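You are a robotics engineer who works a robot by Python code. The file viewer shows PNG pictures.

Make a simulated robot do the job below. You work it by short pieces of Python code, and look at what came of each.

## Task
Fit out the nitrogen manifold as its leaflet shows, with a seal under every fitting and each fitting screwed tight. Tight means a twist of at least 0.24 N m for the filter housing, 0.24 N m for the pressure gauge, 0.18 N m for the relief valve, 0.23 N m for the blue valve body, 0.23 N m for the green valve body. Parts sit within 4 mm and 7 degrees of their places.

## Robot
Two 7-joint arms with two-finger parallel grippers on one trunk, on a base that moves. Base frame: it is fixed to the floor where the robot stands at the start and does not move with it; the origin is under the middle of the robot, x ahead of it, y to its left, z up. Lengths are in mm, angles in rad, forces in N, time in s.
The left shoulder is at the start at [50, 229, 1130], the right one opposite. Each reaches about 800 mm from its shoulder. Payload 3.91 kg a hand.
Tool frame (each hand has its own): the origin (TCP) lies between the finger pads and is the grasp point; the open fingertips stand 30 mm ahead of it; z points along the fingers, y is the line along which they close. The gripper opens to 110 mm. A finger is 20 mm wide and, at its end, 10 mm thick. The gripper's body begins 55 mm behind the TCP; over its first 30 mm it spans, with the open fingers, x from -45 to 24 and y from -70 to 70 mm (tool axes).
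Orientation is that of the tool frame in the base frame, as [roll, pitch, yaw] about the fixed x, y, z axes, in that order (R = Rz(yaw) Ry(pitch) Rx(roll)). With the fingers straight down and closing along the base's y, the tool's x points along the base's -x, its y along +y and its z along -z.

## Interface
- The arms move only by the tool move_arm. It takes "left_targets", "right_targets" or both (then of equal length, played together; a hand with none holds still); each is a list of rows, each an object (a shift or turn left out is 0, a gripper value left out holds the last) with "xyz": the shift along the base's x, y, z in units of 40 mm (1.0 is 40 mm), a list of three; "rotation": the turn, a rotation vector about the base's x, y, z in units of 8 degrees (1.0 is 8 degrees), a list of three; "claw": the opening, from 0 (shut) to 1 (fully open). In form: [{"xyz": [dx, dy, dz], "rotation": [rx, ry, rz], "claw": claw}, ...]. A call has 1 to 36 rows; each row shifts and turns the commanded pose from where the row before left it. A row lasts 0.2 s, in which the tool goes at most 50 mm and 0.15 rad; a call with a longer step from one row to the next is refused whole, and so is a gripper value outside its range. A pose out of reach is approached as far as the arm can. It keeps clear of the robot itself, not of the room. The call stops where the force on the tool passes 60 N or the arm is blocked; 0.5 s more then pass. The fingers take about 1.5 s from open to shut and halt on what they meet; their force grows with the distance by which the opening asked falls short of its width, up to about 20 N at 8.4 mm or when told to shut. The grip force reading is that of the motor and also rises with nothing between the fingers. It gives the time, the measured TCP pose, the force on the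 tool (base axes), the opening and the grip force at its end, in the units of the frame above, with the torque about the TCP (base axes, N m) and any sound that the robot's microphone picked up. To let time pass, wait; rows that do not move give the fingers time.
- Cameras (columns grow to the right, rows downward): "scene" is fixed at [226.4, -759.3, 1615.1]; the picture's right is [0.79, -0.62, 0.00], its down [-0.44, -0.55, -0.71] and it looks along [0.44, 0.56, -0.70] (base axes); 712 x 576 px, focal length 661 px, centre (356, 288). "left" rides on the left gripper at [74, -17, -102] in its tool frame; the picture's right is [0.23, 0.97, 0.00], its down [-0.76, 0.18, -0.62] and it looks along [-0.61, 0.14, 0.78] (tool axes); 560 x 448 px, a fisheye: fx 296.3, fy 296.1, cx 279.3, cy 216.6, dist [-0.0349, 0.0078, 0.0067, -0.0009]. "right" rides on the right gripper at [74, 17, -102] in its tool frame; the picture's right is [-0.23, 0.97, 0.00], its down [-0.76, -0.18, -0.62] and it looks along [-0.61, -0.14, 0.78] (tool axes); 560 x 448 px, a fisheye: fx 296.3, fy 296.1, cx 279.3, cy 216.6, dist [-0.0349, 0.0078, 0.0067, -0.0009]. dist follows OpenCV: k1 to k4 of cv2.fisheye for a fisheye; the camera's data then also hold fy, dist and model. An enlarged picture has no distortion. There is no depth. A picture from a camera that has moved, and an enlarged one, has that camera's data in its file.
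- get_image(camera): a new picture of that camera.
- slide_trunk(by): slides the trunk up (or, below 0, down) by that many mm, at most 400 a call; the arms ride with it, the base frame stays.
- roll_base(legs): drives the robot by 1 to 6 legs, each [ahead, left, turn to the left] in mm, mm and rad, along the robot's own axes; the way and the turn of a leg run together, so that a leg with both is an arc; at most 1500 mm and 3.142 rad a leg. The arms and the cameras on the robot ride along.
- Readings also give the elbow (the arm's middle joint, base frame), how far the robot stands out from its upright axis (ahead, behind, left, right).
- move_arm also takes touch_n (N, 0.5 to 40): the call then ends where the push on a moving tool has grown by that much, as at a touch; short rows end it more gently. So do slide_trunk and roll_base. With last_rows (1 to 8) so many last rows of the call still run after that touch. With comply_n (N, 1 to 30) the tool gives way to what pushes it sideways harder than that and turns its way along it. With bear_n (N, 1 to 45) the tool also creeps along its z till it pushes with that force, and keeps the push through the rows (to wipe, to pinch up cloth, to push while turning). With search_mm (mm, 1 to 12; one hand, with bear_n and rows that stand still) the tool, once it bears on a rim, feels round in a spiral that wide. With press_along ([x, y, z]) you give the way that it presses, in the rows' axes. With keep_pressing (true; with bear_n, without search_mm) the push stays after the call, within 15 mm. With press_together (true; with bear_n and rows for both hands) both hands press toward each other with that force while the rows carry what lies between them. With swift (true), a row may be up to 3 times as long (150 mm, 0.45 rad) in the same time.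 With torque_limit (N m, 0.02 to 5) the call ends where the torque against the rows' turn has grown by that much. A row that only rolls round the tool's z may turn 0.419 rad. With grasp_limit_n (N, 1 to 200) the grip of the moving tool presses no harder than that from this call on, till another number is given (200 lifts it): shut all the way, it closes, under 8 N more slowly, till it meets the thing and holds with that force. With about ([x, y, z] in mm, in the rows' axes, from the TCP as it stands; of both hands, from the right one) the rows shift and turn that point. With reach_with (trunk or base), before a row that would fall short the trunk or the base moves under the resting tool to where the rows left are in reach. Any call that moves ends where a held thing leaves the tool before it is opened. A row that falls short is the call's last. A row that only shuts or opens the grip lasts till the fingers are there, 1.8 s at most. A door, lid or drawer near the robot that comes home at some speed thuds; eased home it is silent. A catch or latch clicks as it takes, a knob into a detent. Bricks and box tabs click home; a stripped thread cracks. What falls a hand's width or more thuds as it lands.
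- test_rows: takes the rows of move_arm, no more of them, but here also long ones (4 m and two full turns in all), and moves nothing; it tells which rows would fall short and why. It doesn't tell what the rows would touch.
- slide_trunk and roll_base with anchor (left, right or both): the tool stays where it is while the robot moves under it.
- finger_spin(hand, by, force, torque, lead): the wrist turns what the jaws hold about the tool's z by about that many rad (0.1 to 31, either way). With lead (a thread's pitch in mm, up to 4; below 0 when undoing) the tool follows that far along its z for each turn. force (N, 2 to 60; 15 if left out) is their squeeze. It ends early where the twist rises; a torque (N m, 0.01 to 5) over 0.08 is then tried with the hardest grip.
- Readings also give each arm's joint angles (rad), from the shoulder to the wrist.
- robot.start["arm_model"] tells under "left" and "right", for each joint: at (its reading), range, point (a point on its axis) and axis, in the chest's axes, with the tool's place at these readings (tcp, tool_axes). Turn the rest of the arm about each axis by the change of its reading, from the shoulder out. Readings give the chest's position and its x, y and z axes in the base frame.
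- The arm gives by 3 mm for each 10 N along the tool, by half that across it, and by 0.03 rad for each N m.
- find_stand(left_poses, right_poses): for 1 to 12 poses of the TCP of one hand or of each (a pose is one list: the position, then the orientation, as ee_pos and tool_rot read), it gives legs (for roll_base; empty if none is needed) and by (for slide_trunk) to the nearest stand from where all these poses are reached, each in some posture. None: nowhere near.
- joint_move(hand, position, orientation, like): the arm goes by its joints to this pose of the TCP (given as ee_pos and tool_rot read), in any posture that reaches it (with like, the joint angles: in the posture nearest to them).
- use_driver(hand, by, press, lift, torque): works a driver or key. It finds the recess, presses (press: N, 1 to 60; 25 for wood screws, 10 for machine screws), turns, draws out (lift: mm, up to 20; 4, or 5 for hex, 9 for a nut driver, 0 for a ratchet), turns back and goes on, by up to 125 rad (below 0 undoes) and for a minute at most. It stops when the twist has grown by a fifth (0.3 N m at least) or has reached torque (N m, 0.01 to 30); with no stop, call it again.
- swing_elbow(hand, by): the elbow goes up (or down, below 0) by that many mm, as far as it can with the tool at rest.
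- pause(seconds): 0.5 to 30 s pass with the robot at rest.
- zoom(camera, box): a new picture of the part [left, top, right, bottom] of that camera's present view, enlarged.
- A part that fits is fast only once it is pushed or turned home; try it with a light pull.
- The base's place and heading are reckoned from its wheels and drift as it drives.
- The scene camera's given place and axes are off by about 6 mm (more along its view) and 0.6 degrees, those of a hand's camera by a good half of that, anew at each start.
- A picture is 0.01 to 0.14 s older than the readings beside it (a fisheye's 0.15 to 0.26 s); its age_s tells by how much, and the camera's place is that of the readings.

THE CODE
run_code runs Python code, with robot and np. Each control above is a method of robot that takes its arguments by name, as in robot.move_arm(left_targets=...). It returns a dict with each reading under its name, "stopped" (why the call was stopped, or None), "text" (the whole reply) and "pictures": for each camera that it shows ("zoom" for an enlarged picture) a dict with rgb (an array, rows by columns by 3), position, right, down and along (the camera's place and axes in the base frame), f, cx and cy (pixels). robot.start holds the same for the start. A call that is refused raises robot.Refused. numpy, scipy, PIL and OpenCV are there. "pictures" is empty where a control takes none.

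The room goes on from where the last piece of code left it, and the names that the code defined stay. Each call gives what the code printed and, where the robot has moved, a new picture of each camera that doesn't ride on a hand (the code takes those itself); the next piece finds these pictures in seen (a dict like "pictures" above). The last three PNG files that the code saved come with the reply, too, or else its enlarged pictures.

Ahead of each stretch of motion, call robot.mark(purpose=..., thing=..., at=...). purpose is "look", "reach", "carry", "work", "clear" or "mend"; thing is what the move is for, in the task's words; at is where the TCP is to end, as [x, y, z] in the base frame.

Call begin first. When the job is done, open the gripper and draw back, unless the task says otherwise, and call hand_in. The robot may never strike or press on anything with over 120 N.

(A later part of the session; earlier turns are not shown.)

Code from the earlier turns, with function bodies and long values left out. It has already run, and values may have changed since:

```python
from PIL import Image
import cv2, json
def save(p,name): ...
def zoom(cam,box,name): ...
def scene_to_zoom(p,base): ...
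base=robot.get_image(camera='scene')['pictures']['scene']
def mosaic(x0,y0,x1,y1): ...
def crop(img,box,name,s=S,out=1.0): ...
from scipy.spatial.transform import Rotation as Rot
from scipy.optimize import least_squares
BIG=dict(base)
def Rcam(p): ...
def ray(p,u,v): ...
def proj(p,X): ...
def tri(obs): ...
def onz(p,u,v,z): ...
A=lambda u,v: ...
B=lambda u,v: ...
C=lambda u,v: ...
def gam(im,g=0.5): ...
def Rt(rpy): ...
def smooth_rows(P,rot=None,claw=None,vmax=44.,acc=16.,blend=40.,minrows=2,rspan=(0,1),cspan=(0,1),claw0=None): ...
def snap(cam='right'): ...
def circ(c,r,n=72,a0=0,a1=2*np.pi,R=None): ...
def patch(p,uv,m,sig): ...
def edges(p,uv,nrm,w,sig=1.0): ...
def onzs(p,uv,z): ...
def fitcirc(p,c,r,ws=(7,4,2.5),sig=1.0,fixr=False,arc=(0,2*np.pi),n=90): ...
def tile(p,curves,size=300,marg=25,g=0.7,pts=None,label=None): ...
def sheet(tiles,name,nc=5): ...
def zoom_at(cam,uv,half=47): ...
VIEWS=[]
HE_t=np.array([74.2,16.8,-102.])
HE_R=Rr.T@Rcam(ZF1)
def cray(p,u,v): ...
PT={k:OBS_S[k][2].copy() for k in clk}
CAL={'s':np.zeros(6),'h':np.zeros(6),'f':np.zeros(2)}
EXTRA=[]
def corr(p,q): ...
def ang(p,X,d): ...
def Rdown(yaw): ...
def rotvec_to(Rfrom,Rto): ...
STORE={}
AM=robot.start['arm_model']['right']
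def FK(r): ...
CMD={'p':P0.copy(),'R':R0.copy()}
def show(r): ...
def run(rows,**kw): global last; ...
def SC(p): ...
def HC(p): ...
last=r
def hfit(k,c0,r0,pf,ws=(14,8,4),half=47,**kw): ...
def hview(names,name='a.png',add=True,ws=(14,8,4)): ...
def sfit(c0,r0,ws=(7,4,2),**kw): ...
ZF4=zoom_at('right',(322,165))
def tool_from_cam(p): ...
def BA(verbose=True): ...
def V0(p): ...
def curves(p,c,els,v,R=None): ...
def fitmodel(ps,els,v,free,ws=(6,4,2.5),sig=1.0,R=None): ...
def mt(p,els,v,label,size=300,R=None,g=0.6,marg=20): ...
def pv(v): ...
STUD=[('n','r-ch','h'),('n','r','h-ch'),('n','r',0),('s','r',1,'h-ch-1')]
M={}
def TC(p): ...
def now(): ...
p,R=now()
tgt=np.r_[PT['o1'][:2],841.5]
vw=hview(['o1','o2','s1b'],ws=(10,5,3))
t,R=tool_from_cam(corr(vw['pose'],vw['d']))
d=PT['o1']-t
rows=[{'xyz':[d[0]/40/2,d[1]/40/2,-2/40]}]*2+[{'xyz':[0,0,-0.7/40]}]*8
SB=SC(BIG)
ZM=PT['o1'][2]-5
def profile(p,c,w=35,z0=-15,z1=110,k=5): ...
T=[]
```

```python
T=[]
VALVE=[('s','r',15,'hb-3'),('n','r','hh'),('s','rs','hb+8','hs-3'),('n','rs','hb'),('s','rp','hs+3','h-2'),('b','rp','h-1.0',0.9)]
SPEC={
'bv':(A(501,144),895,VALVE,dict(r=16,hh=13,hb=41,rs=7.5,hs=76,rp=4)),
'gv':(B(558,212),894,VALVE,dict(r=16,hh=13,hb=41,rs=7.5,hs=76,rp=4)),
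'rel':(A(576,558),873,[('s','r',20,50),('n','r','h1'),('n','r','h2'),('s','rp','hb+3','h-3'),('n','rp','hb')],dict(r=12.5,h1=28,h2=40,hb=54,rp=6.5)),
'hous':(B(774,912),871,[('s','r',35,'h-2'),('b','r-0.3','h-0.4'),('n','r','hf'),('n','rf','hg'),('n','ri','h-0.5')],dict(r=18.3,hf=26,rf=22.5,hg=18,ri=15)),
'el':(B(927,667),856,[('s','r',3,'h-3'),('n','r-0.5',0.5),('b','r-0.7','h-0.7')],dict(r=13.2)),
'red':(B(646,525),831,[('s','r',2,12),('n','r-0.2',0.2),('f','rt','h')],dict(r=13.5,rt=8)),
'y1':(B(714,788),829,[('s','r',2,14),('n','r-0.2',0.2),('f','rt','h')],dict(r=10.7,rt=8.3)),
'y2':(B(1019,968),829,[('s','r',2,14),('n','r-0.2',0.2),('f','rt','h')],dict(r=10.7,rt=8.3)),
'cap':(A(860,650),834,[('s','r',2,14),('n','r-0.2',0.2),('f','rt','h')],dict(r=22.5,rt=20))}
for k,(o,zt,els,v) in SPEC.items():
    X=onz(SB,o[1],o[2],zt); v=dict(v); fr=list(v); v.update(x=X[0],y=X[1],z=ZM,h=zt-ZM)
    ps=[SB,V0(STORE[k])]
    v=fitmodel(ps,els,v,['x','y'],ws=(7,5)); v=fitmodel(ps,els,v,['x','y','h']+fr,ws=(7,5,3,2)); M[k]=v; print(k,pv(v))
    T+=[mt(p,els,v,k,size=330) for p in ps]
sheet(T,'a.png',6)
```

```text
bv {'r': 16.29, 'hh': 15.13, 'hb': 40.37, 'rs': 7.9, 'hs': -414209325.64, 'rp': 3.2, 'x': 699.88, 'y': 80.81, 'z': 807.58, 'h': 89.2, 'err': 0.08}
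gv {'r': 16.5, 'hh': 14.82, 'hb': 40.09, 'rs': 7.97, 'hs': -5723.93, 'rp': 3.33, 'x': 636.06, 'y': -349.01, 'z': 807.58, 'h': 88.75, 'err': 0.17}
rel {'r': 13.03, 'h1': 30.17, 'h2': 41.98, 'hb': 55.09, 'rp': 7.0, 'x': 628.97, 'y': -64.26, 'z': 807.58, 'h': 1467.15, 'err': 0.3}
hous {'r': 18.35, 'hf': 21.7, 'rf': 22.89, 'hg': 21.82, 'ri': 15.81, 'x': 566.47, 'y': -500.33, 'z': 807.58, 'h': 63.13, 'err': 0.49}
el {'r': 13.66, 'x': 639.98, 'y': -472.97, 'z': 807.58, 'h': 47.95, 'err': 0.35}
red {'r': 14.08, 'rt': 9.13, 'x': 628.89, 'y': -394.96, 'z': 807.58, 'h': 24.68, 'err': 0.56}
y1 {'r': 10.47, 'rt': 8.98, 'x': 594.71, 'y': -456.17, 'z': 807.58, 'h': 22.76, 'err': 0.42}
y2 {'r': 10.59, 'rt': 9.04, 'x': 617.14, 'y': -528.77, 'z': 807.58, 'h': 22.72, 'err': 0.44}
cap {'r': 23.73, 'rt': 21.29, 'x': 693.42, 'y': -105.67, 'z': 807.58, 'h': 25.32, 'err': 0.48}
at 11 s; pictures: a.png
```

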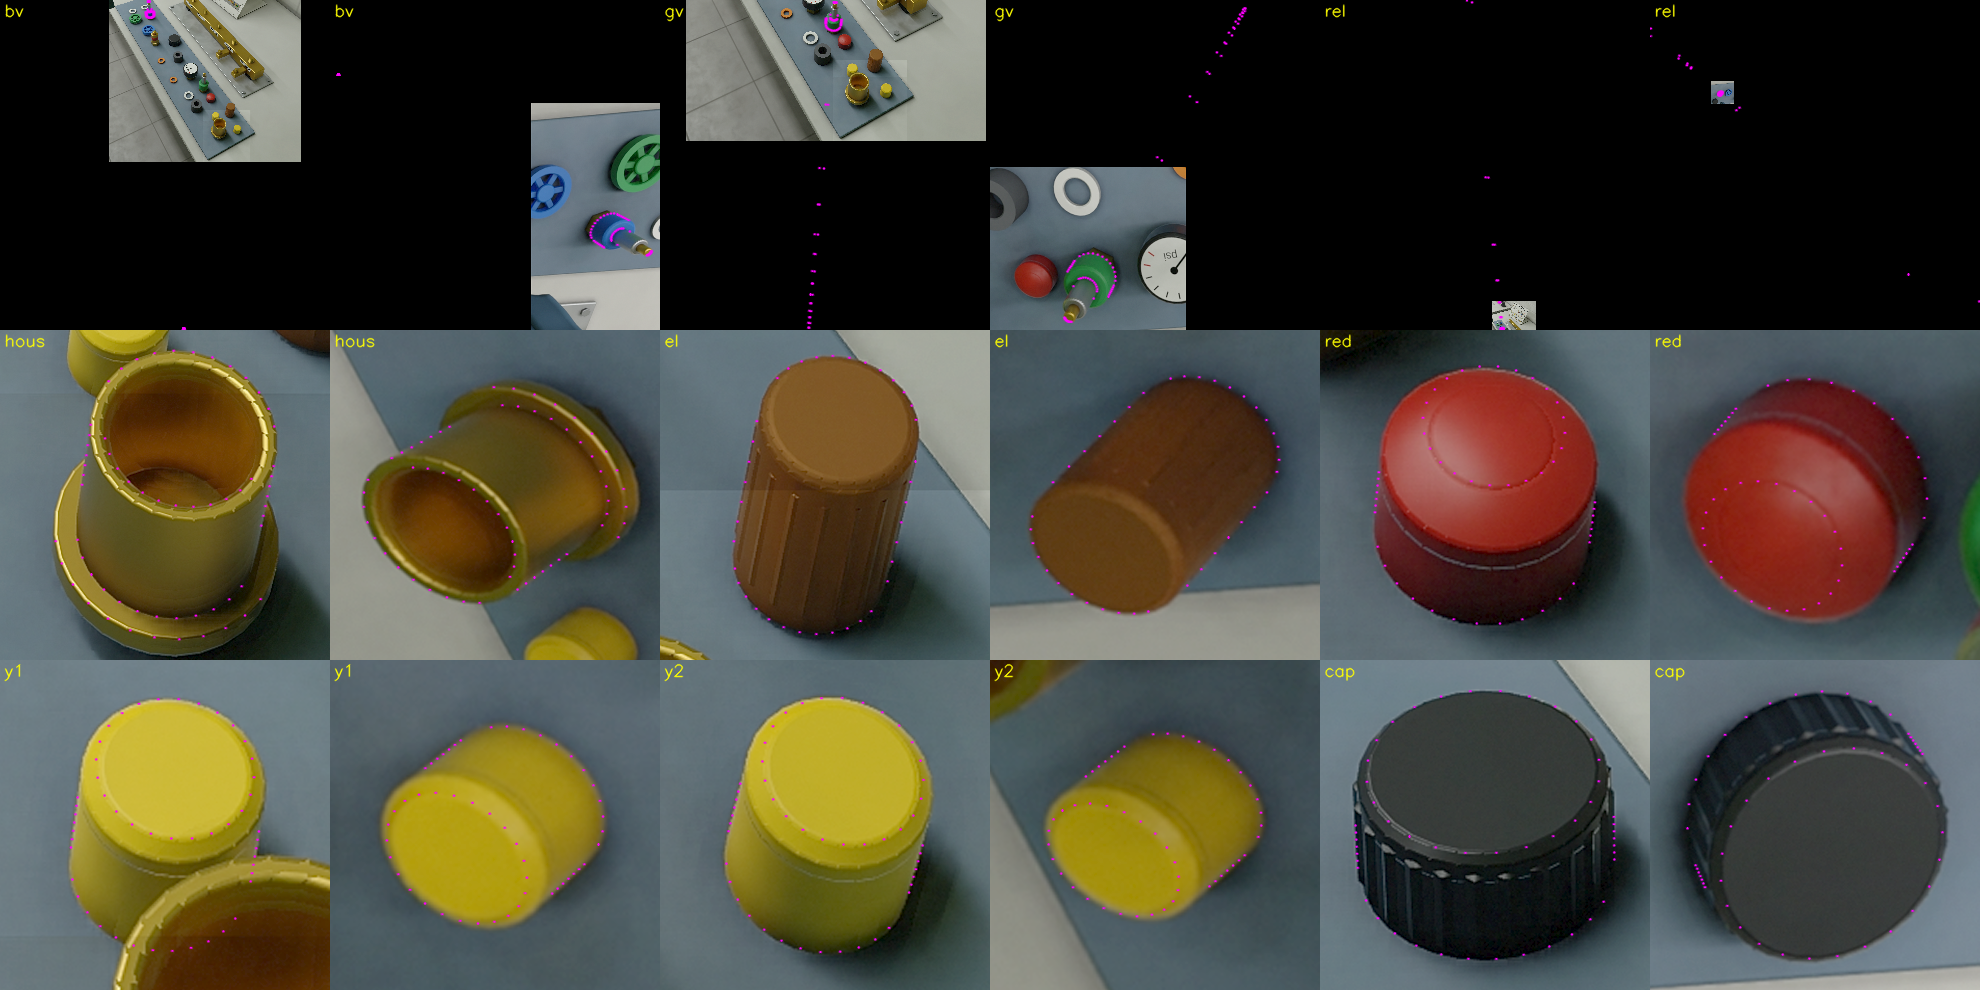

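```python
for k,fx,fr in [('bv',dict(hs=76,h=88.5,rp=3.5),['r','hh','hb','rs','h','rp']),('gv',dict(hs=76,h=88.5,rp=3.5),['r','hh','hb','rs','h','rp']),('rel',dict(h=66),['r','h1','h2','hb','rp'])]:
    M[k].update(fx); M[k]=fitmodel([SB,V0(STORE[k])],SPEC[k][2],M[k],['x','y']+fr,ws=(5,3,2)); print(k,pv(M[k]))
M['S1']=fitmodel([SB],STUD,{**M['S4'],'x':882.5,'y':7.5,'z':862.45},['x','y']); print(pv(M['S1']))
Sxy=np.array([[M['S%d'%i]['x'],M['S%d'%i]['y']] for i in range(1,6)]); co=np.polyfit(np.arange(5),Sxy,1); print(co,np.linalg.norm(co[0]))
ZT=862.45
LOC={k:np.array([v['x'],v['y'],v['z']]) for k,v in M.items()}
for i in range(5): LOC['S%d'%(i+1)]=np.r_[co[1]+i*co[0],ZT]
for k in ['w1','w2','w3','o1','o2','gw','bw','s2','gauge']: LOC[k]=np.r_[PT[k][:2],ZM]
LOC['s1']=np.r_[PT['s1b'][:2],ZM]
SH={'w':[(16,0,5)],'o':[(13,0,5)],'wheel':[(26,0,18.5)],'sl':[(17,0,30)],'gauge':[(17,0,24),(25.5,22,48.5)],'v':[(18,0,15),(16.5,15,40),(8,40,76),(3.6,76,89)],'rel':[(17.5,0,15),(13,15,55),(7,55,67)],
'hous':[(23,0,22),(18.4,22,63)],'el':[(13.6,0,48)],'red':[(14,0,25)],'y':[(10.6,0,23)],'cap':[(24,0,25.5)],'S':[(9,0,17.2)],'O':[(6,0,16.2)]}
KIND={'w1':'w','w2':'w','w3':'w','o1':'o','o2':'o','gw':'wheel','bw':'wheel','s1':'sl','s2':'sl','gauge':'gauge','bv':'v','gv':'v','rel':'rel','hous':'hous','el':'el','red':'red','y1':'y','y2':'y','cap':'cap',**{'S%d'%i:'S' for i in range(1,6)},'O1':'O','O2':'O'}
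def boxpts(x0,x1,y0,y1,z0,z1,d=4):
    g=np.meshgrid(*[np.linspace(a,b,max(2,int((b-a)/d)+2)) for a,b in((x0,x1),(y0,y1),(z0,z1))],indexing='ij')
    m=np.zeros(g[0].shape,bool); m[[0,-1]]=1; m[:,[0,-1]]=1; m[:,:,[0,-1]]=1
    return np.c_[g[0][m],g[1][m],g[2][m]]
BODY=np.vstack([boxpts(-45,24,-70,70,-85,-55,3),boxpts(55,105,-5,40,-130,-85,6)])
def handpts(op,held=None):
    h=op/2; P=[BODY]
    for s in(1,-1):
        for b in[(-10,10,h,h+10.5,2,30),(-11,11,h,h+15,-45,2),(-14,14,h-2,h+18,-58,-43)]:
            q=boxpts(*b,3); q[:,1]*=s; P.append(q)
    if held is not None:
        r,zb=held; P.append(np.vstack([circ([0,0,zb],rr,24) for rr in (r,r/2)]))
    return np.vstack(P)
UH=np.array([-co[0][1],co[0][0]])/np.linalg.norm(co[0]); VH=np.array([-UH[1],UH[0]])
def clear(p,R,op,skip=(),held=None,pts=None):
    Q=p+(handpts(op,held) if pts is None else pts)@R.T; out={}
    for k,c in LOC.items():
        if k in skip: continue
        if np.linalg.norm(c[:2]-p[:2])>190: continue
        d=np.hypot(Q[:,0]-c[0],Q[:,1]-c[1])
        for r,z0,z1 in SH[KIND[k]]:
            a=d-r; b=np.maximum(c[2]+z0-Q[:,2],Q[:,2]-c[2]-z1)
            out[k]=min(out.get(k,1e9),float(np.min(np.where((a>0)&(b>0),np.hypot(a,b),np.maximum(a,b)))))
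    if 'bar' not in skip:
        q=Q[:,:2]-LOC['S3'][:2]; a=np.maximum(np.maximum(np.abs(q@UH)-25,np.abs(q@VH)-252),0); b=np.maximum(Q[:,2]-ZT,0); out['bar']=float(np.hypot(a,b).min())
    return out
def check(rows,p,R,op,skip=(),held=None,n=3):
    res={}; pts=handpts(op,held); p=np.array(p,float)
    for w in rows:
        for j in range(n):
            p=p+40*np.array(w.get('xyz',[0,0,0]))/n; R=Rot.from_rotvec(np.radians(8)*np.array(w.get('rotation',[0,0,0]))/n).as_matrix()@R
            for k,v in clear(p,R,op,skip,pts=pts).items(): res[k]=min(res.get(k,1e9),v)
    return {k:round(v,1) for k,v in sorted(res.items(),key=lambda t:t[1])[:5]}
STILL=[{'xyz':[0,0,0]}]
p,R=now(); print(p,LOC['o1'])
for k in ['w1','w2','w3','o2','hous','el','cap','gauge','rel','red','bv','gv','s1','s2','gw','bw','y1','y2']:
    tip={'w':0.5,'o':0.5,'wheel':5,'sl':10,'gauge':25,'v':18,'rel':20,'hous':35,'el':30,'red':5,'y':5,'cap':5}[KIND[k]]
    op=2*max(r for r,a,b in SH[KIND[k]] if b>tip)+12
    print(k,[(y,int(min(clear(LOC[k]+[0,0,30+tip],Rdown(y),op,skip=(k,'bar','o1')).values()))) for y in range(-60,61,15)])
```

```text
bv {'r': 16.27, 'hh': 15.11, 'hb': 40.29, 'rs': 7.84, 'hs': 76.0, 'rp': 3.7, 'x': 699.85, 'y': 80.85, 'z': 807.58, 'h': 88.67, 'err': 0.24}
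gv {'r': 16.49, 'hh': 14.78, 'hb': 40.16, 'rs': 8.01, 'hs': 76.0, 'rp': 3.78, 'x': 636.05, 'y': -348.97, 'z': 807.58, 'h': 88.05, 'err': 0.34}
rel {'r': 13.0, 'h1': 30.11, 'h2': 41.9, 'hb': 54.96, 'rp': 6.92, 'x': 628.92, 'y': -64.19, 'z': 807.58, 'h': 66.0, 'err': 0.29}
{'x': 882.47, 'y': 7.61, 'z': 862.45, 'h': 17.2, 'r': 9.0, 'ch': 1.7, 'err': 0.28}
[[-15.77 -99.02]
 [882.49   7.59]] 100.26430480981767
[ 594.75 -154.33  837.63] [ 595.17 -154.98  807.58]
w1 [(-60, 11), (-45, 6), (-30, 6), (-15, 7), (0, 6), (15, 9), (30, 15), (45, 11), (60, 8)]
w2 [(-60, 8), (-45, -2), (-30, 1), (-15, 4), (0, 2), (15, 9), (30, 18), (45, 11), (60, 8)]
w3 [(-60, -2), (-45, -2), (-30, -1), (-15, 0), (0, -1), (15, 0), (30, -2), (45, -3), (60, -1)]
o2 [(-60, 0), (-45, -1), (-30, 0), (-15, -1), (0, 0), (15, 6), (30, 5), (45, 1), (60, 3)]
hous [(-60, 14), (-45, 13), (-30, 13), (-15, 13), (0, 15), (15, 21), (30, 18), (45, 16), (60, 17)]
el [(-60, 18), (-45, 19), (-30, 20), (-15, 20), (0, 19), (15, 20), (30, 13), (45, 9), (60, 9)]
cap [(-60, 40), (-45, 48), (-30, 51), (-15, 45), (0, 37), (15, 27), (30, 19), (45, 17), (60, 18)]
gauge [(-60, 23), (-45, 21), (-30, 13), (-15, 9), (0, 10), (15, 9), (30, 13), (45, 18), (60, 21)]
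rel [(-60, 23), (-45, 18), (-30, 16), (-15, 18), (0, 17), (15, 17), (30, 20), (45, 21), (60, 23)]
red [(-60, 8), (-45, 0), (-30, -6), (-15, -5), (0, -5), (15, -5), (30, 1), (45, 1), (60, 1)]
bv [(-60, 15), (-45, 23), (-30, 29), (-15, 31), (0, 24), (15, 17), (30, 9), (45, 5), (60, 5)]
gv [(-60, 12), (-45, 4), (-30, -1), (-15, 0), (0, -1), (15, 0), (30, 5), (45, 13), (60, 14)]
s1 [(-60, 7), (-45, 5), (-30, 6), (-15, 5), (0, 6), (15, 12), (30, 14), (45, 12), (60, 16)]
s2 [(-60, 8), (-45, 7), (-30, 5), (-15, 6), (0, 5), (15, 6), (30, 11), (45, 18), (60, 12)]
gw [(-60, 2), (-45, 9), (-30, 6), (-15, 7), (0, 7), (15, 4), (30, 1), (45, 1), (60, 1)]
bw [(-60, 14), (-45, 17), (-30, 13), (-15, 11), (0, 7), (15, 15), (30, 23), (45, 34), (60, 40)]
y1 [(-60, 1), (-45, 1), (-30, 2), (-15, 0), (0, 1), (15, 6), (30, 6), (45, 1), (60, 2)]
y2 [(-60, 16), (-45, 13), (-30, 14), (-15, 14), (0, 13), (15, 11), (30, 7), (45, 6), (60, 8)]
at 11 s; pictures: none, as the robot has not moved
```

```python
CMD['p']=p.copy(); CMD['R']=R.copy()
d=LOC['o1']+[0,0,30.6]-p
r=run([{'xyz':(d/40).tolist()},{'claw':0.0}])
def held_fit(r0,ztool,ws=(14,8,4,3),name='a.png',c0=(0,0),fixr=False):
    """fit a level circle of the held part in the tool frame, from the hand camera"""
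    _,pf=snap(); F=np.diag([-1.,1,-1])
    def TF(p):
        q=TC(p); return {**q,'position':F@q['position'],'right':F@q['right'],'down':F@q['down'],'along':F@q['along']}
    c=F@np.array([c0[0],c0[1],ztool]); uv=proj(TF(pf),c)[0]; ex=np.abs(proj(TF(pf),circ(c,r0,12))-uv).max()
    p=TF(zoom_at('right',uv,max(47,int(ex*1.4))))
    c,r,e=fitcirc(p,c,r0,ws=ws,sig=1.5,fixr=fixr)
    if name: Image.fromarray(tile(p,[circ(c,r,36)],size=500,marg=70,g=0.6)).save(name)
    return F@c,2*r,e
print(held_fit(13,25.6)); print(now()[0])
```

```text
t 11.7 pos [596.1, -154.3, 839.7] cmd [ 595.17 -154.98  838.18] yaw/tilt [30.06 -0.17  0.15] F [-0.5, -0.7, 0.0] T [0.04, 0.03, 0.0] open 24.7 grip 20.2 j [-0.969, 2.225, 0.433, 2.332, -1.749, 0.867, -2.398] chest [289.3, 103.9, 1128.3]  
   > right joints allow a turn about the tool's z of: [5.411, -0.698]
(array([ 0.78,  0.04, 25.6 ]), np.float64(25.705848544359483), np.float64(0.26698712001602515))
[ 595.85 -154.89  839.6 ]
at 12 s; pictures: scene, a.png
```

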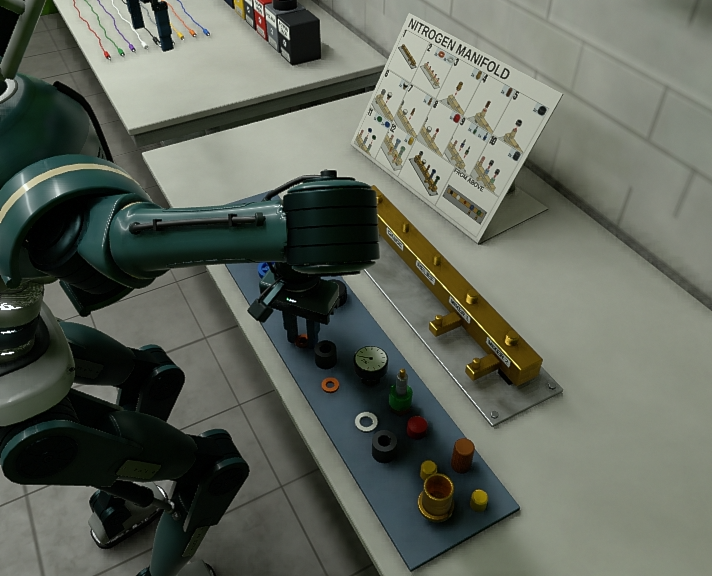

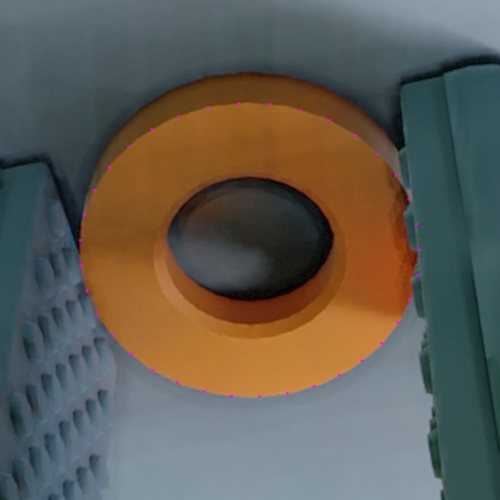

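```python
def goto(way,yaw=None,Rto=None,claw=None,skip=(),held=None,op=None,still=0,minclear=2.0,dry=False,kw={},**a):
    p,R=now(); CMD['p']=p.copy(); CMD['R']=R.copy()
    Rto=Rto if Rto is not None else (Rdown(yaw) if yaw is not None else R)
    way=[np.array(w(p) if callable(w) else w,float) for w in way]
    rows,X=smooth_rows([p]+way,rot=rotvec_to(R,Rto),claw=claw,**a)
    op=op if op is not None else (claw*110 if claw is not None else last['right_opening'])
    cl=check(rows,p,R,op,skip,held); txt=robot.test_rows(right_targets=rows)['text']
    print(len(rows),'rows',cl,txt if 'every row' not in txt else '')
    if dry: return rows
    if (cl and min(cl.values())<minclear) or 'every row' not in txt: raise RuntimeError('not run')
    return run(rows+STILL*still,**kw)
up=lambda z: (lambda p:[p[0],p[1],z])
S=LOC['S2']
robot.mark(purpose='carry',thing='orange seal to the GAUGE stud',at=[S[0],S[1],ZT+32])
r=goto([up(945),[S[0],S[1],950],[S[0],S[1],917]],yaw=30,skip=('o1',),held=(13,32),blend=[60,25],still=1)
print(held_fit(13,27.0))
def look(c,half=48,name='b.png',k=1.6,g=0.6):
    z=zoom_at('scene',proj(SC(base),c)[0],half); Image.fromarray(cv2.resize(gam(z['rgb'],g),None,fx=k,fy=k,interpolation=cv2.INTER_CUBIC)).save(name); return SC(z)
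zs=look(S+[0,0,20])
```

```text
12 rows {'S2': 5.3, 's1': 9.6, 'bar': 22.5, 'rel': 32.2, 'gauge': 52.6} right hand would fall short: row 9, 10, 11 (row 9: joint 1, 2 at its end (1 is at the shoulder); short by 9.0 mm and 0.0 rad; another posture of the arm reaches the last pose; with reach_with the robot looks for a place from which the rows are in reach)
Traceback (most recent call last):
  File "code27", line 16, in <module>
    r=goto([up(945),[S[0],S[1],950],[S[0],S[1],917]],yaw=30,skip=('o1',),held=(13,32),blend=[60,25],still=1)
  File "code27", line 11, in goto
    if (cl and min(cl.values())<minclear) or 'every row' not in txt: raise RuntimeError('not run')
                                                                     ^^^^^^^^^^^^^^^^^^^^^^^^^^^^^
RuntimeError: not run
at 12 s; pictures: scene
```

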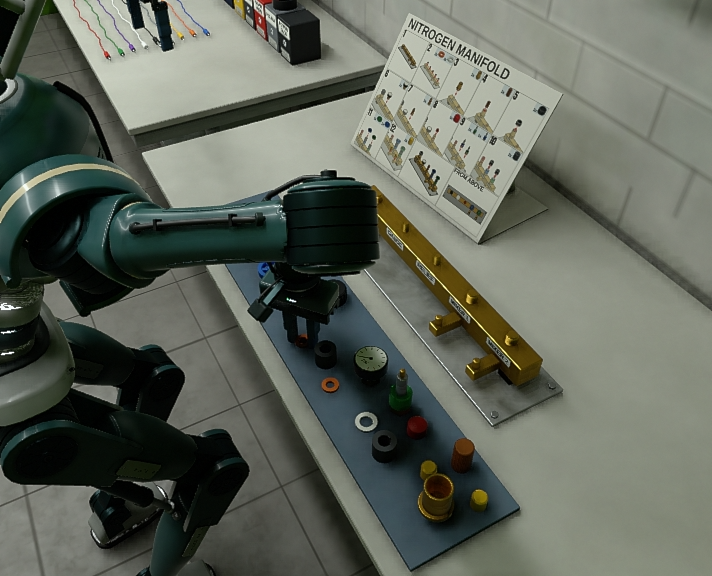

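```python
RNG=np.array(AM['range'])
def FKq(q,chest=None,elb=False):
    q=np.array(q)-np.array(AM['at']); R=np.eye(3); t=np.zeros(3); pts=[]
    for a,p,d in zip(AM['axis'],AM['point'],q):
        a=np.array(a)/np.linalg.norm(a); Rj=Rot.from_rotvec(a*d).as_matrix(); p=np.array(p); pts.append(R@p+t)
        t=t+R@(p-Rj@p); R=R@Rj
    Cx=np.array(last['chest axes']).T; c=np.array(last['chest position'])
    o=(Cx@(R@np.array(AM['tcp'])+t)+c,Cx@R@np.array(AM['tool_axes']).T)
    return o+([Cx@p+c for p in pts],) if elb else o
def IK(p,R,q0,ez=None):
    def f(q):
        a,b,e=FKq(q,elb=True); return np.r_[(a-p),200*Rot.from_matrix(b@R.T).as_rotvec(),0.3*(q-q0),[] if ez is None else [0.2*(e[3][2]-ez)]]
    s=least_squares(f,np.clip(q0,RNG[:,0]+.02,RNG[:,1]-.02),bounds=(RNG[:,0]+.01,RNG[:,1]-.01)); return s.x,np.linalg.norm(s.fun[:6])
q_now=np.array(last['right_joint angles']); print(q_now,last['right_elbow'])
qs,e=IK(np.array([640,-150,1000.]),Rdown(30),q_now); print('start',qs,e,FKq(qs,elb=True)[2][3])
best=[]
for ez in (1100,1150,1200,1250):
  for g in ([1.7,0.5,1.5,1.2,1.3,1.7,-1.],[1.7,0.5,1.5,1.2,-1.3,-1.7,-1.],[1.7,0.5,1.5,1.2,1.3,-1.7,1.],[1.7,0.5,1.5,1.2,-1.3,1.7,1.],[1.7,0.5,-1.5,1.2,-1.3,1.7,-2.],[1.7,0.5,-1.5,1.2,1.3,-1.7,1.]):
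    pe=np.array([850,-95,1000.]); q,e=IK(pe,Rdown(30),np.array(g),ez)
    if e<1:
        tr=np.array([FKq(qs+(q-qs)*s)[0] for s in np.linspace(0,1,21)])
        print(ez,q,'elbow',FKq(q,elb=True)[2][3],'min',tr.min(0),'max',tr.max(0))
```

```text
[-0.97  2.23  0.43  2.33 -1.75  0.87 -2.4 ] [509.1, -364.5, 1224.7]
start [-0.63  2.16  0.7   2.21 -1.19  1.28 -2.71] 0.0005706163768998453 [ 457.53 -375.76 1268.15]
1100 [ 1.44  0.51 -1.13  1.26  1.34 -1.89  0.16] elbow [ 616.2  -261.17 1099.96] min [ 640.   -414.83  962.11] max [ 927.88  -95.   1197.55]
1100 [ 1.44  0.51 -1.13  1.26 -1.81  1.89 -2.98] elbow [ 616.22 -261.15 1100.02] min [ 640.   -337.97  922.17] max [ 850.    -95.   1023.72]
1100 [ 1.44  0.51 -1.13  1.26  1.34 -1.89  0.16] elbow [ 616.19 -261.19 1100.01] min [ 640.   -414.79  962.11] max [ 927.89  -95.   1197.52]
1150 [ 1.64  0.55 -1.49  1.26  1.59 -1.7   0.18] elbow [ 610.86 -272.74 1149.95] min [ 640.   -373.62  959.07] max [ 935.25  -95.   1170.7 ]
1150 [ 1.64  0.55 -1.49  1.26 -1.55  1.7  -2.96] elbow [ 610.87 -272.7  1150.  ] min [ 640.   -317.9   920.42] max [ 850.    -95.   1019.01]
1150 [ 1.64  0.55 -1.49  1.26  1.59 -1.7   0.18] elbow [ 610.85 -272.74 1150.  ] min [ 640.   -373.58  959.06] max [ 935.25  -95.   1170.68]
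1200 [ 1.85  0.54 -1.85  1.26  1.84 -1.52  0.16] elbow [ 604.57 -268.34 1199.93] min [ 640.   -329.03  950.12] max [ 937.43  -95.   1146.1 ]
1200 [ 1.85  0.54 -1.85  1.26 -1.3   1.52 -2.99] elbow [ 604.59 -268.28 1199.99] min [ 640.   -299.17  914.65] max [ 850.    -93.39 1013.69]
1200 [ 1.85  0.54 -1.85  1.26  1.84 -1.52  0.16] elbow [ 604.56 -268.33 1199.98] min [ 640.   -328.99  950.11] max [ 937.43  -95.   1146.07]
1250 [ 2.05  0.45 -2.22  1.26  2.13 -1.33  0.07] elbow [ 597.24 -246.34 1249.91] min [ 640.   -281.11  929.56] max [ 932.12  -84.14 1119.4 ]
1250 [ 2.05  0.45 -2.22  1.26  2.13 -1.33  0.07] elbow [ 597.23 -246.31 1249.96] min [ 640.   -281.07  929.53] max [ 932.1   -84.1  1119.37]
at 12 s; pictures: none, as the robot has not moved
```

```python
def devi(qs,q):
    F_=[FKq(qs+(q-qs)*s) for s in np.linspace(0,1,25)]; tr=np.array([f[0] for f in F_]); a,b=tr[0],tr[-1]; u=(b-a)/np.linalg.norm(b-a)
    t=np.clip((tr-a)@u,0,np.linalg.norm(b-a)); d=np.linalg.norm(tr-a-t[:,None]*u,axis=1).max()
    tilt=max(np.degrees(np.arccos(-f[1][2,2])) for f in F_)
    hp=handpts(26)[::15]; low=min((f[0]+hp@f[1].T)[:,2].min() for f in F_)
    return round(d),round(min(a[2],b[2])-tr[:,2].min()),round(tilt),round(low)
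for ps in ([600,-160,1030],[640,-150,1040],[680,-180,1040],[640,-200,1060],[720,-140,1040]):
    rows=goto([up(940),ps],yaw=0,skip=('o1',),held=(13,32),dry=True)
    qs,e=IK(np.array(ps,float),Rdown(0),q_now)
    for pe in ([866,-92,990],[800,-110,1000]):
        for ez in (1150,1200,1240):
            q,e=IK(np.array(pe,float),Rdown(-140),np.array([1.64,.55,-1.49,1.26,-1.55,1.7,0]),ez); print(ps,pe,ez,q,round(e,1),devi(qs,q))
```

```text
7 rows {'s1': 9.6, 'rel': 31.5, 'gauge': 53.0, 'o2': 64.6, 'cap': 72.2} 
code29:5: RuntimeWarning: invalid value encountered in arccos
  tilt=max(np.degrees(np.arccos(-f[1][2,2])) for f in F_)
Traceback (most recent call last):
  File "code29", line 13, in <module>
    q,e=IK(np.array(pe,float),Rdown(-140),np.array([1.64,.55,-1.49,1.26,-1.55,1.7,0]),ez); print(ps,pe,ez,q,round(e,1),devi(qs,q))
                                                                                                                       ~~~~^^^^^^
  File "code29", line 7, in devi
    return round(d),round(min(a[2],b[2])-tr[:,2].min()),round(tilt),round(low)
                                                        ~~~~~^^^^^^
ValueError: cannot convert float NaN to integer
at 12 s; pictures: scene
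```

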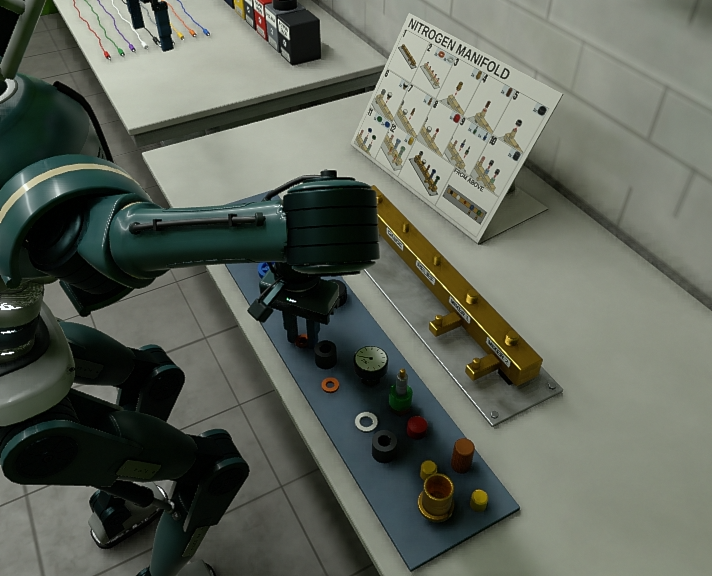

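```python
def devi(qs,q):
    F_=[FKq(qs+(q-qs)*s) for s in np.linspace(0,1,25)]; tr=np.array([f[0] for f in F_]); a,b=tr[0],tr[-1]; u=(b-a)/np.linalg.norm(b-a)
    t=np.clip((tr-a)@u,0,np.linalg.norm(b-a)); d=np.linalg.norm(tr-a-t[:,None]*u,axis=1).max()
    tilt=max(np.degrees(np.arccos(min(1,-f[1][2,2]))) for f in F_)
    hp=handpts(26)[::15]; low=min((f[0]+hp@f[1].T)[:,2].min() for f in F_)
    return round(d),round(min(a[2],b[2])-tr[:,2].min()),round(tilt),round(low)
for ps in ([600,-160,1030],[640,-150,1060],[700,-150,1040],[620,-120,1080]):
    qs,e=IK(np.array(ps,float),Rdown(0),q_now)
    for pe in ([866,-92,980],[800,-110,1000]):
        for ez in (1150,1200,1240):
            q,e=IK(np.array(pe,float),Rdown(-140),np.array([1.64,.55,-1.49,1.26,-1.55,1.7,0]),ez); print(ps,pe,ez,q,round(e,1),devi(qs,q))
```

```text
[600, -160, 1030] [866, -92, 980] 1150 [ 1.65  0.51 -1.57  1.17 -1.52  1.63 -0.04] 0.0 (143, 56, 31, 889)
[600, -160, 1030] [866, -92, 980] 1200 [ 1.85  0.47 -1.95  1.17 -1.24  1.45 -0.07] 0.0 (119, 63, 39, 881)
[600, -160, 1030] [866, -92, 980] 1240 [ 2.01  0.39 -2.26  1.17 -0.98  1.3  -0.15] 0.0 (100, 72, 47, 871)
[600, -160, 1030] [800, -110, 1000] 1150 [ 1.65  0.72 -1.5   1.54 -1.51  1.7   0.13] 0.0 (116, 37, 25, 929)
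[600, -160, 1030] [800, -110, 1000] 1200 [ 1.88  0.7  -1.83  1.54 -1.33  1.52  0.1 ] 0.0 (99, 39, 31, 926)
[600, -160, 1030] [800, -110, 1000] 1240 [ 2.06  0.64 -2.1   1.54 -1.17  1.38  0.05] 0.0 (85, 41, 37, 923)
[640, -150, 1060] [866, -92, 980] 1150 [ 1.65  0.51 -1.57  1.17 -1.52  1.63 -0.04] 0.0 (189, 57, 32, 887)
[640, -150, 1060] [866, -92, 980] 1200 [ 1.85  0.47 -1.95  1.17 -1.24  1.45 -0.07] 0.0 (168, 63, 40, 881)
[640, -150, 1060] [866, -92, 980] 1240 [ 2.01  0.39 -2.26  1.17 -0.98  1.3  -0.15] 0.0 (149, 71, 48, 872)
[640, -150, 1060] [800, -110, 1000] 1150 [ 1.65  0.72 -1.5   1.54 -1.51  1.7   0.13] 0.0 (158, 36, 26, 929)
[640, -150, 1060] [800, -110, 1000] 1200 [ 1.88  0.7  -1.83  1.54 -1.33  1.52  0.1 ] 0.0 (144, 37, 32, 927)
[640, -150, 1060] [800, -110, 1000] 1240 [ 2.06  0.64 -2.1   1.54 -1.17  1.38  0.05] 0.0 (131, 39, 38, 925)
[700, -150, 1040] [866, -92, 980] 1150 [ 1.65  0.51 -1.57  1.17 -1.52  1.63 -0.04] 0.0 (236, 82, 30, 862)
[700, -150, 1040] [866, -92, 980] 1200 [ 1.85  0.47 -1.95  1.17 -1.24  1.45 -0.07] 0.0 (220, 88, 38, 856)
[700, -150, 1040] [866, -92, 980] 1240 [ 2.01  0.39 -2.26  1.17 -0.98  1.3  -0.15] 0.0 (204, 96, 46, 849)
[700, -150, 1040] [800, -110, 1000] 1150 [ 1.65  0.72 -1.5   1.54 -1.51  1.7   0.13] 0.0 (205, 56, 25, 909)
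[700, -150, 1040] [800, -110, 1000] 1200 [ 1.88  0.7  -1.83  1.54 -1.33  1.52  0.1 ] 0.0 (195, 58, 31, 908)
[700, -150, 1040] [800, -110, 1000] 1240 [ 2.06  0.64 -2.1   1.54 -1.17  1.38  0.05] 0.0 (185, 61, 37, 905)
[620, -120, 1080] [866, -92, 980] 1150 [ 1.65  0.51 -1.57  1.17 -1.52  1.63 -0.04] 0.0 (205, 44, 33, 899)
[620, -120, 1080] [866, -92, 980] 1200 [ 1.85  0.47 -1.95  1.17 -1.24  1.45 -0.07] 0.0 (182, 50, 41, 893)
[620, -120, 1080] [866, -92, 980] 1240 [ 2.01  0.39 -2.26  1.17 -0.98  1.3  -0.15] 0.0 (161, 59, 49, 883)
[620, -120, 1080] [800, -110, 1000] 1150 [ 1.65  0.72 -1.5   1.54 -1.51  1.7   0.13] 0.0 (175, 25, 27, 939)
[620, -120, 1080] [800, -110, 1000] 1200 [ 1.88  0.7  -1.83  1.54 -1.33  1.52  0.1 ] 0.0 (160, 26, 33, 938)
[620, -120, 1080] [800, -110, 1000] 1240 [ 2.06  0.64 -2.1   1.54 -1.17  1.38  0.05] 0.0 (146, 28, 39, 935)
at 12 s; pictures: none, as the robot has not moved
```

```python
def rpy(R): return Rot.from_matrix(R).as_euler('xyz').tolist()
robot.mark(purpose='carry',thing='orange seal to the GAUGE stud',at=[S[0],S[1],ZT+32])
r=goto([up(940),[603,-158,1040]],yaw=0,skip=('o1',),held=(13,32),rspan=(0.3,1))
pe=np.array([820,-100,1012.]); q,e=IK(pe,Rdown(-140),np.array([1.64,.55,-1.49,1.26,-1.55,1.7,0]),1170); dv=devi(np.array(last['right_joint angles']),q); print(q,dv)
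assert dv[3]>915
r=robot.joint_move(hand='right',position=pe.tolist(),orientation=rpy(Rdown(-140)),like=q.tolist()); last=r; show(r)
r=goto([[S[0],S[1],965],[S[0],S[1],917]],yaw=-140,skip=('o1',),held=(13,32),blend=[25],still=1,acc=10)
print(held_fit(13,27.0))
def look(c,half=48,name='b.png',k=1.6,g=0.6):
    z=zoom_at('scene',proj(SC(base),c)[0],half); Image.fromarray(cv2.resize(gam(z['rgb'],g),None,fx=k,fy=k,interpolation=cv2.INTER_CUBIC)).save(name); return SC(z)
zs=look(S+[0,0,20])
```

```text
8 rows {'s1': 9.5, 'rel': 32.0, 'gauge': 52.4, 'o2': 64.9, 'cap': 72.2} 
t 13.8 pos [602.8, -159.9, 1040.9] cmd [ 603. -158. 1040.] yaw/tilt [-0.03 -0.06 -0.09] F [-0.3, 0.5, -0.2] T [-0.03, -0.01, -0.03] open 24.8 grip 20.2 j [-0.321, 2.147, 0.545, 2.306, -1.056, 1.328, -2.227] chest [289.2, 103.8, 1128.2]  
   > right joints allow a turn about the tool's z of: [5.411, -0.873]
[ 1.73  0.64 -1.59  1.42 -1.45  1.67  0.08] (126, 45, 29, 932)
Traceback (most recent call last):
  File "code31", line 7, in <module>
    r=robot.joint_move(hand='right',position=pe.tolist(),orientation=rpy(Rdown(-140)),like=q.tolist()); last=r; show(r)
Refused: it found no way there; nothing moved
at 14 s; pictures: scene
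```

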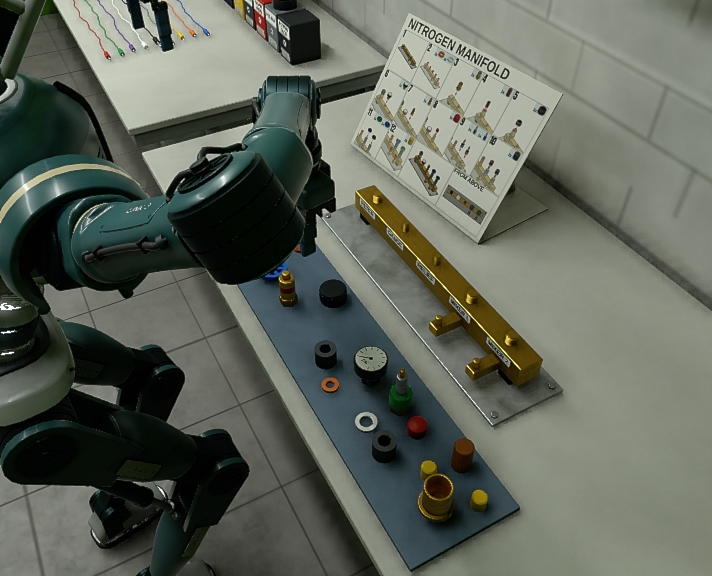

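```python
qn=np.array(last['right_joint angles']); done=False
for pe,ez,yaw in [([800,-110,990],1150,-140),([780,-120,990],1130,-140),([750,-130,1000],1130,-140),([750,-130,1000],1130,-60),([720,-150,1010],1130,-140),([700,-170,1020],1130,-30),([660,-200,1020],1130,-30),([620,-250,1020],1130,-30)]:
    pe=np.array(pe,float); q,e=IK(pe,Rdown(yaw),np.array([1.64,.55,-1.49,1.26,-1.55,1.7,np.radians(-140-yaw)]),ez); dv=devi(qn,q); print(pe,yaw,q,e,dv)
    if dv[3]<912 or e>1: continue
    try:
        r=robot.joint_move(hand='right',position=pe.tolist(),orientation=rpy(Rdown(yaw)),like=q.tolist()); last=r; show(r); done=True; break
    except robot.Refused as ex: print('refused',ex)
```

```text
[ 800. -110.  990.] -140 [ 1.66  0.72 -1.53  1.54 -1.51  1.67  0.13] 0.00027937930155190173 (121, 30, 26, 925)
refused it found no way there; nothing moved
[ 780. -120.  990.] -140 [ 1.56  0.78 -1.4   1.64 -1.56  1.74  0.16] 0.00033715414664237423 (119, 25, 22, 931)
refused it found no way there; nothing moved
[ 750. -130. 1000.] -140 [ 1.56  0.86 -1.36  1.77 -1.54  1.77  0.21] 0.0004168499877858074 (109, 22, 20, 945)
refused it found no way there; nothing moved
[ 750. -130. 1000.] -60 [ 1.56  0.86 -1.36  1.77 -1.54  1.77 -1.19] 0.0004167264528426144 (109, 22, 20, 944)
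refused it found no way there; nothing moved
[ 720. -150. 1010.] -140 [ 1.55  0.97 -1.32  1.89 -1.5   1.8   0.23] 0.00048162607982615266 (101, 19, 17, 958)
refused it found no way there; nothing moved
[ 700. -170. 1020.] -30 [ 1.55  1.05 -1.27  1.96 -1.47  1.83 -1.71] 0.0005164597322333915 (96, 18, 15, 967)
refused it found no way there; nothing moved
[ 660. -200. 1020.] -30 [ 1.53  1.22 -1.24  2.09 -1.43  1.83 -1.74] 0.0006101680094100266 (79, 11, 11, 976)
refused it found no way there; nothing moved
[ 620. -250. 1020.] -30 [ 1.46  1.45 -1.16  2.18 -1.4   1.83 -1.88] 0.0008832313983273657 (40, 3, 6, 986)
t 18.2 pos [618.6, -249.5, 1018.9] cmd [ 603. -158. 1040.] yaw/tilt [-29.77   0.    -0.03] F [-1.0, -0.3, -0.1] T [-0.03, -0.04, -0.01] open 24.8 grip 19.9 j [1.206, 1.426, -0.89, 2.178, -1.429, 1.864, -1.871] chest [288.7, 103.9, 1128.7]
at 18 s; pictures: scene
```

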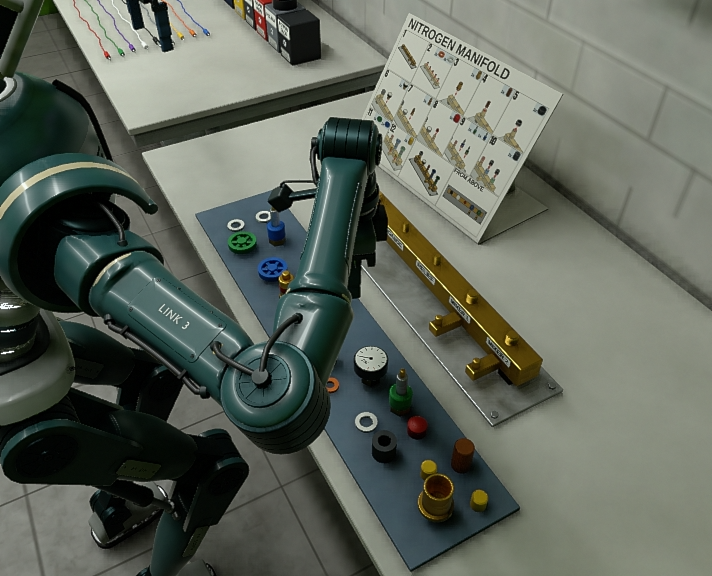

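```python
r=goto([[S[0],S[1],975],[S[0],S[1],917]],yaw=-140,skip=('o1',),held=(13,32),blend=[40],still=1,rspan=(0,0.92))
print(held_fit(13,27.0))
def look(c,half=48,name='b.png',k=1.6,g=0.6):
    z=zoom_at('scene',proj(SC(base),c)[0],half); Image.fromarray(cv2.resize(gam(z['rgb'],g),None,fx=k,fy=k,interpolation=cv2.INTER_CUBIC)).save(name); return SC(z)
zs=look(S+[0,0,20])
```

```text
17 rows {'S2': 5.3, 'bar': 22.5, 'S1': 69.8, 'S3': 69.8, 'gv': 117.8} 
t 22.0 pos [866.2, -91.5, 917.2] cmd [866.73 -91.43 917.  ] yaw/tilt [-140.06   -0.06    0.15] F [0.0, -0.5, -0.6] T [-0.04, -0.04, -0.01] open 24.8 grip 18.9 j [1.4, 0.49, -1.319, 1.173, -1.778, 1.669, -0.047] chest [289.7, 102.5, 1125.9]  
   > right joints allow a turn about the tool's z of: [3.142, -2.967]
(array([-0.04, -0.17, 27.  ]), np.float64(25.929446737467174), np.float64(0.2503855877018638))
at 22 s; pictures: scene, a.png, b.png
```

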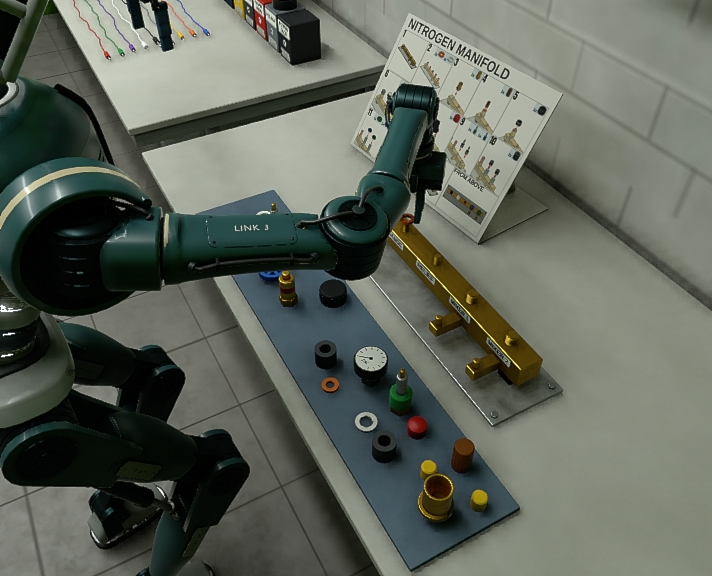

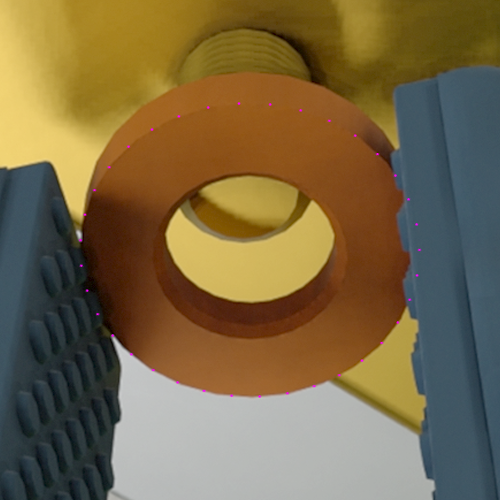

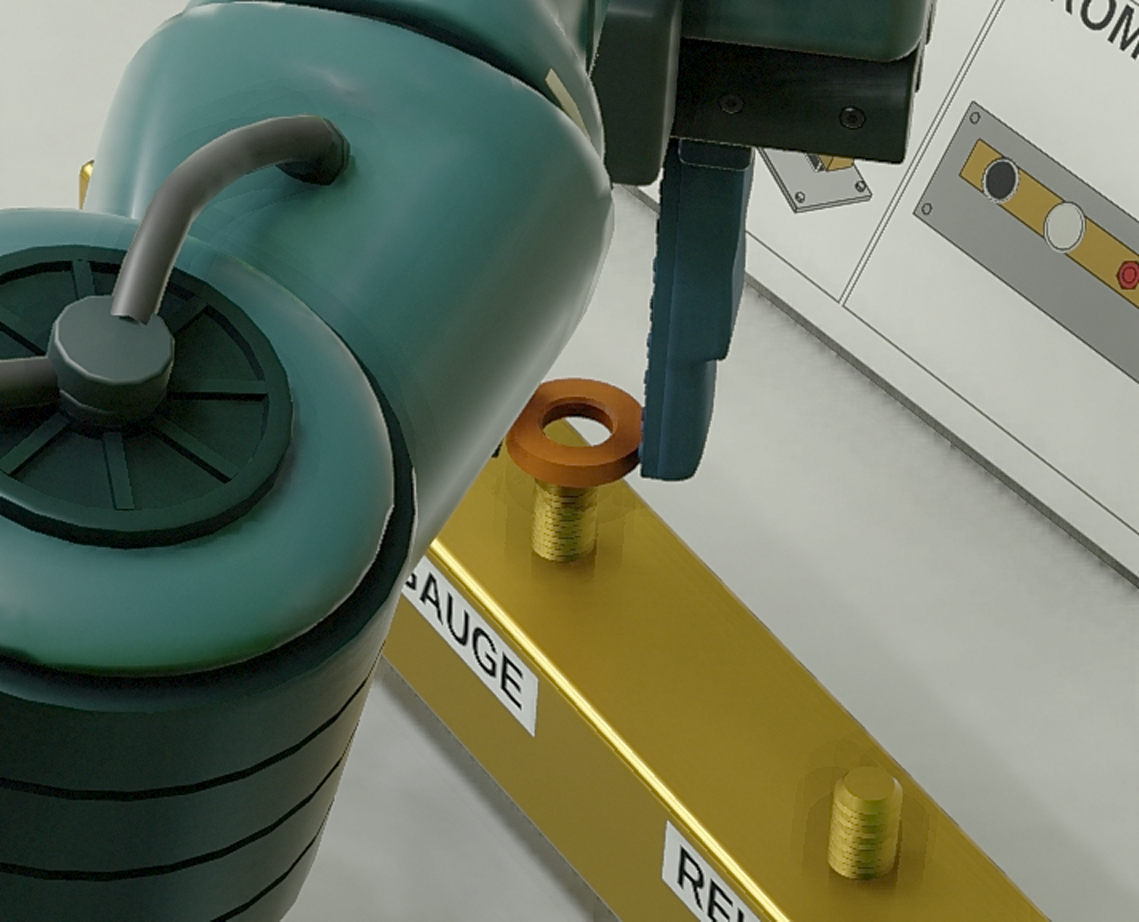

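```python
_,pf=snap(); Image.fromarray(cv2.resize(pf['rgb'],None,fx=2,fy=2,interpolation=cv2.INTER_CUBIC)).save('b.png')
t,R=tool_from_cam(pf); print('tool by cam',t,'reading',last['right_ee_pos'])
T=[]
def hz(pf,c,ext=20):
    uv=proj(HC(pf),c)[0]; ex=np.abs(proj(HC(pf),circ(c,ext,12))-uv).max(); return HC(zoom_at('right',uv,max(47,int(ex))))
def studv(k): return dict(x=LOC[k][0],y=LOC[k][1],z=LOC[k][2],h=17.2,r=9 if k in('S1','S4','S5') else 5.95,ch=1.7)
for k,els in [('S2',[('n','r',0,1.0),('b','r','h-ch',1.0)]),('S1',STUD),('S3',STUD)]:
    p=hz(pf,LOC[k]+[0,0,8]); v=fitmodel([p],els,studv(k),['x','y'],ws=(14,8,4,3),sig=1.5); print(k,np.array([v['x'],v['y']])-LOC[k][:2],v['err']); T.append(mt(p,els,v,k,size=400,marg=40))
c=t+R@np.array([-0.04,-0.17,27]); print('seal by hand',c,c-LOC['S2'])
c2,r2,e=fitcirc(zs,c,13.05,ws=(7,4,2)); print('seal by scene',c2,c2-LOC['S2'],2*r2,e); T.append(tile(zs,[circ(c2,r2,36)],size=400))
sheet(T,'a.png',4)
```

```text
tool by cam [866.8  -92.76 916.55] reading [866.2, -91.5, 917.2]
S2 [-0.16 -0.67] 0.8117997258896386
S1 [-0.46 -1.47] 0.8927854067945392
S3 [0.02 0.11] 0.4437574562423132
seal by hand [866.6  -92.73 889.55] [-0.13 -1.3  27.1 ]
seal by scene [868.72 -91.08 889.55] [ 1.99  0.34 27.1 ] 25.891772797366755 0.16391736402277396
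at 22 s; pictures: b.png, a.png
```

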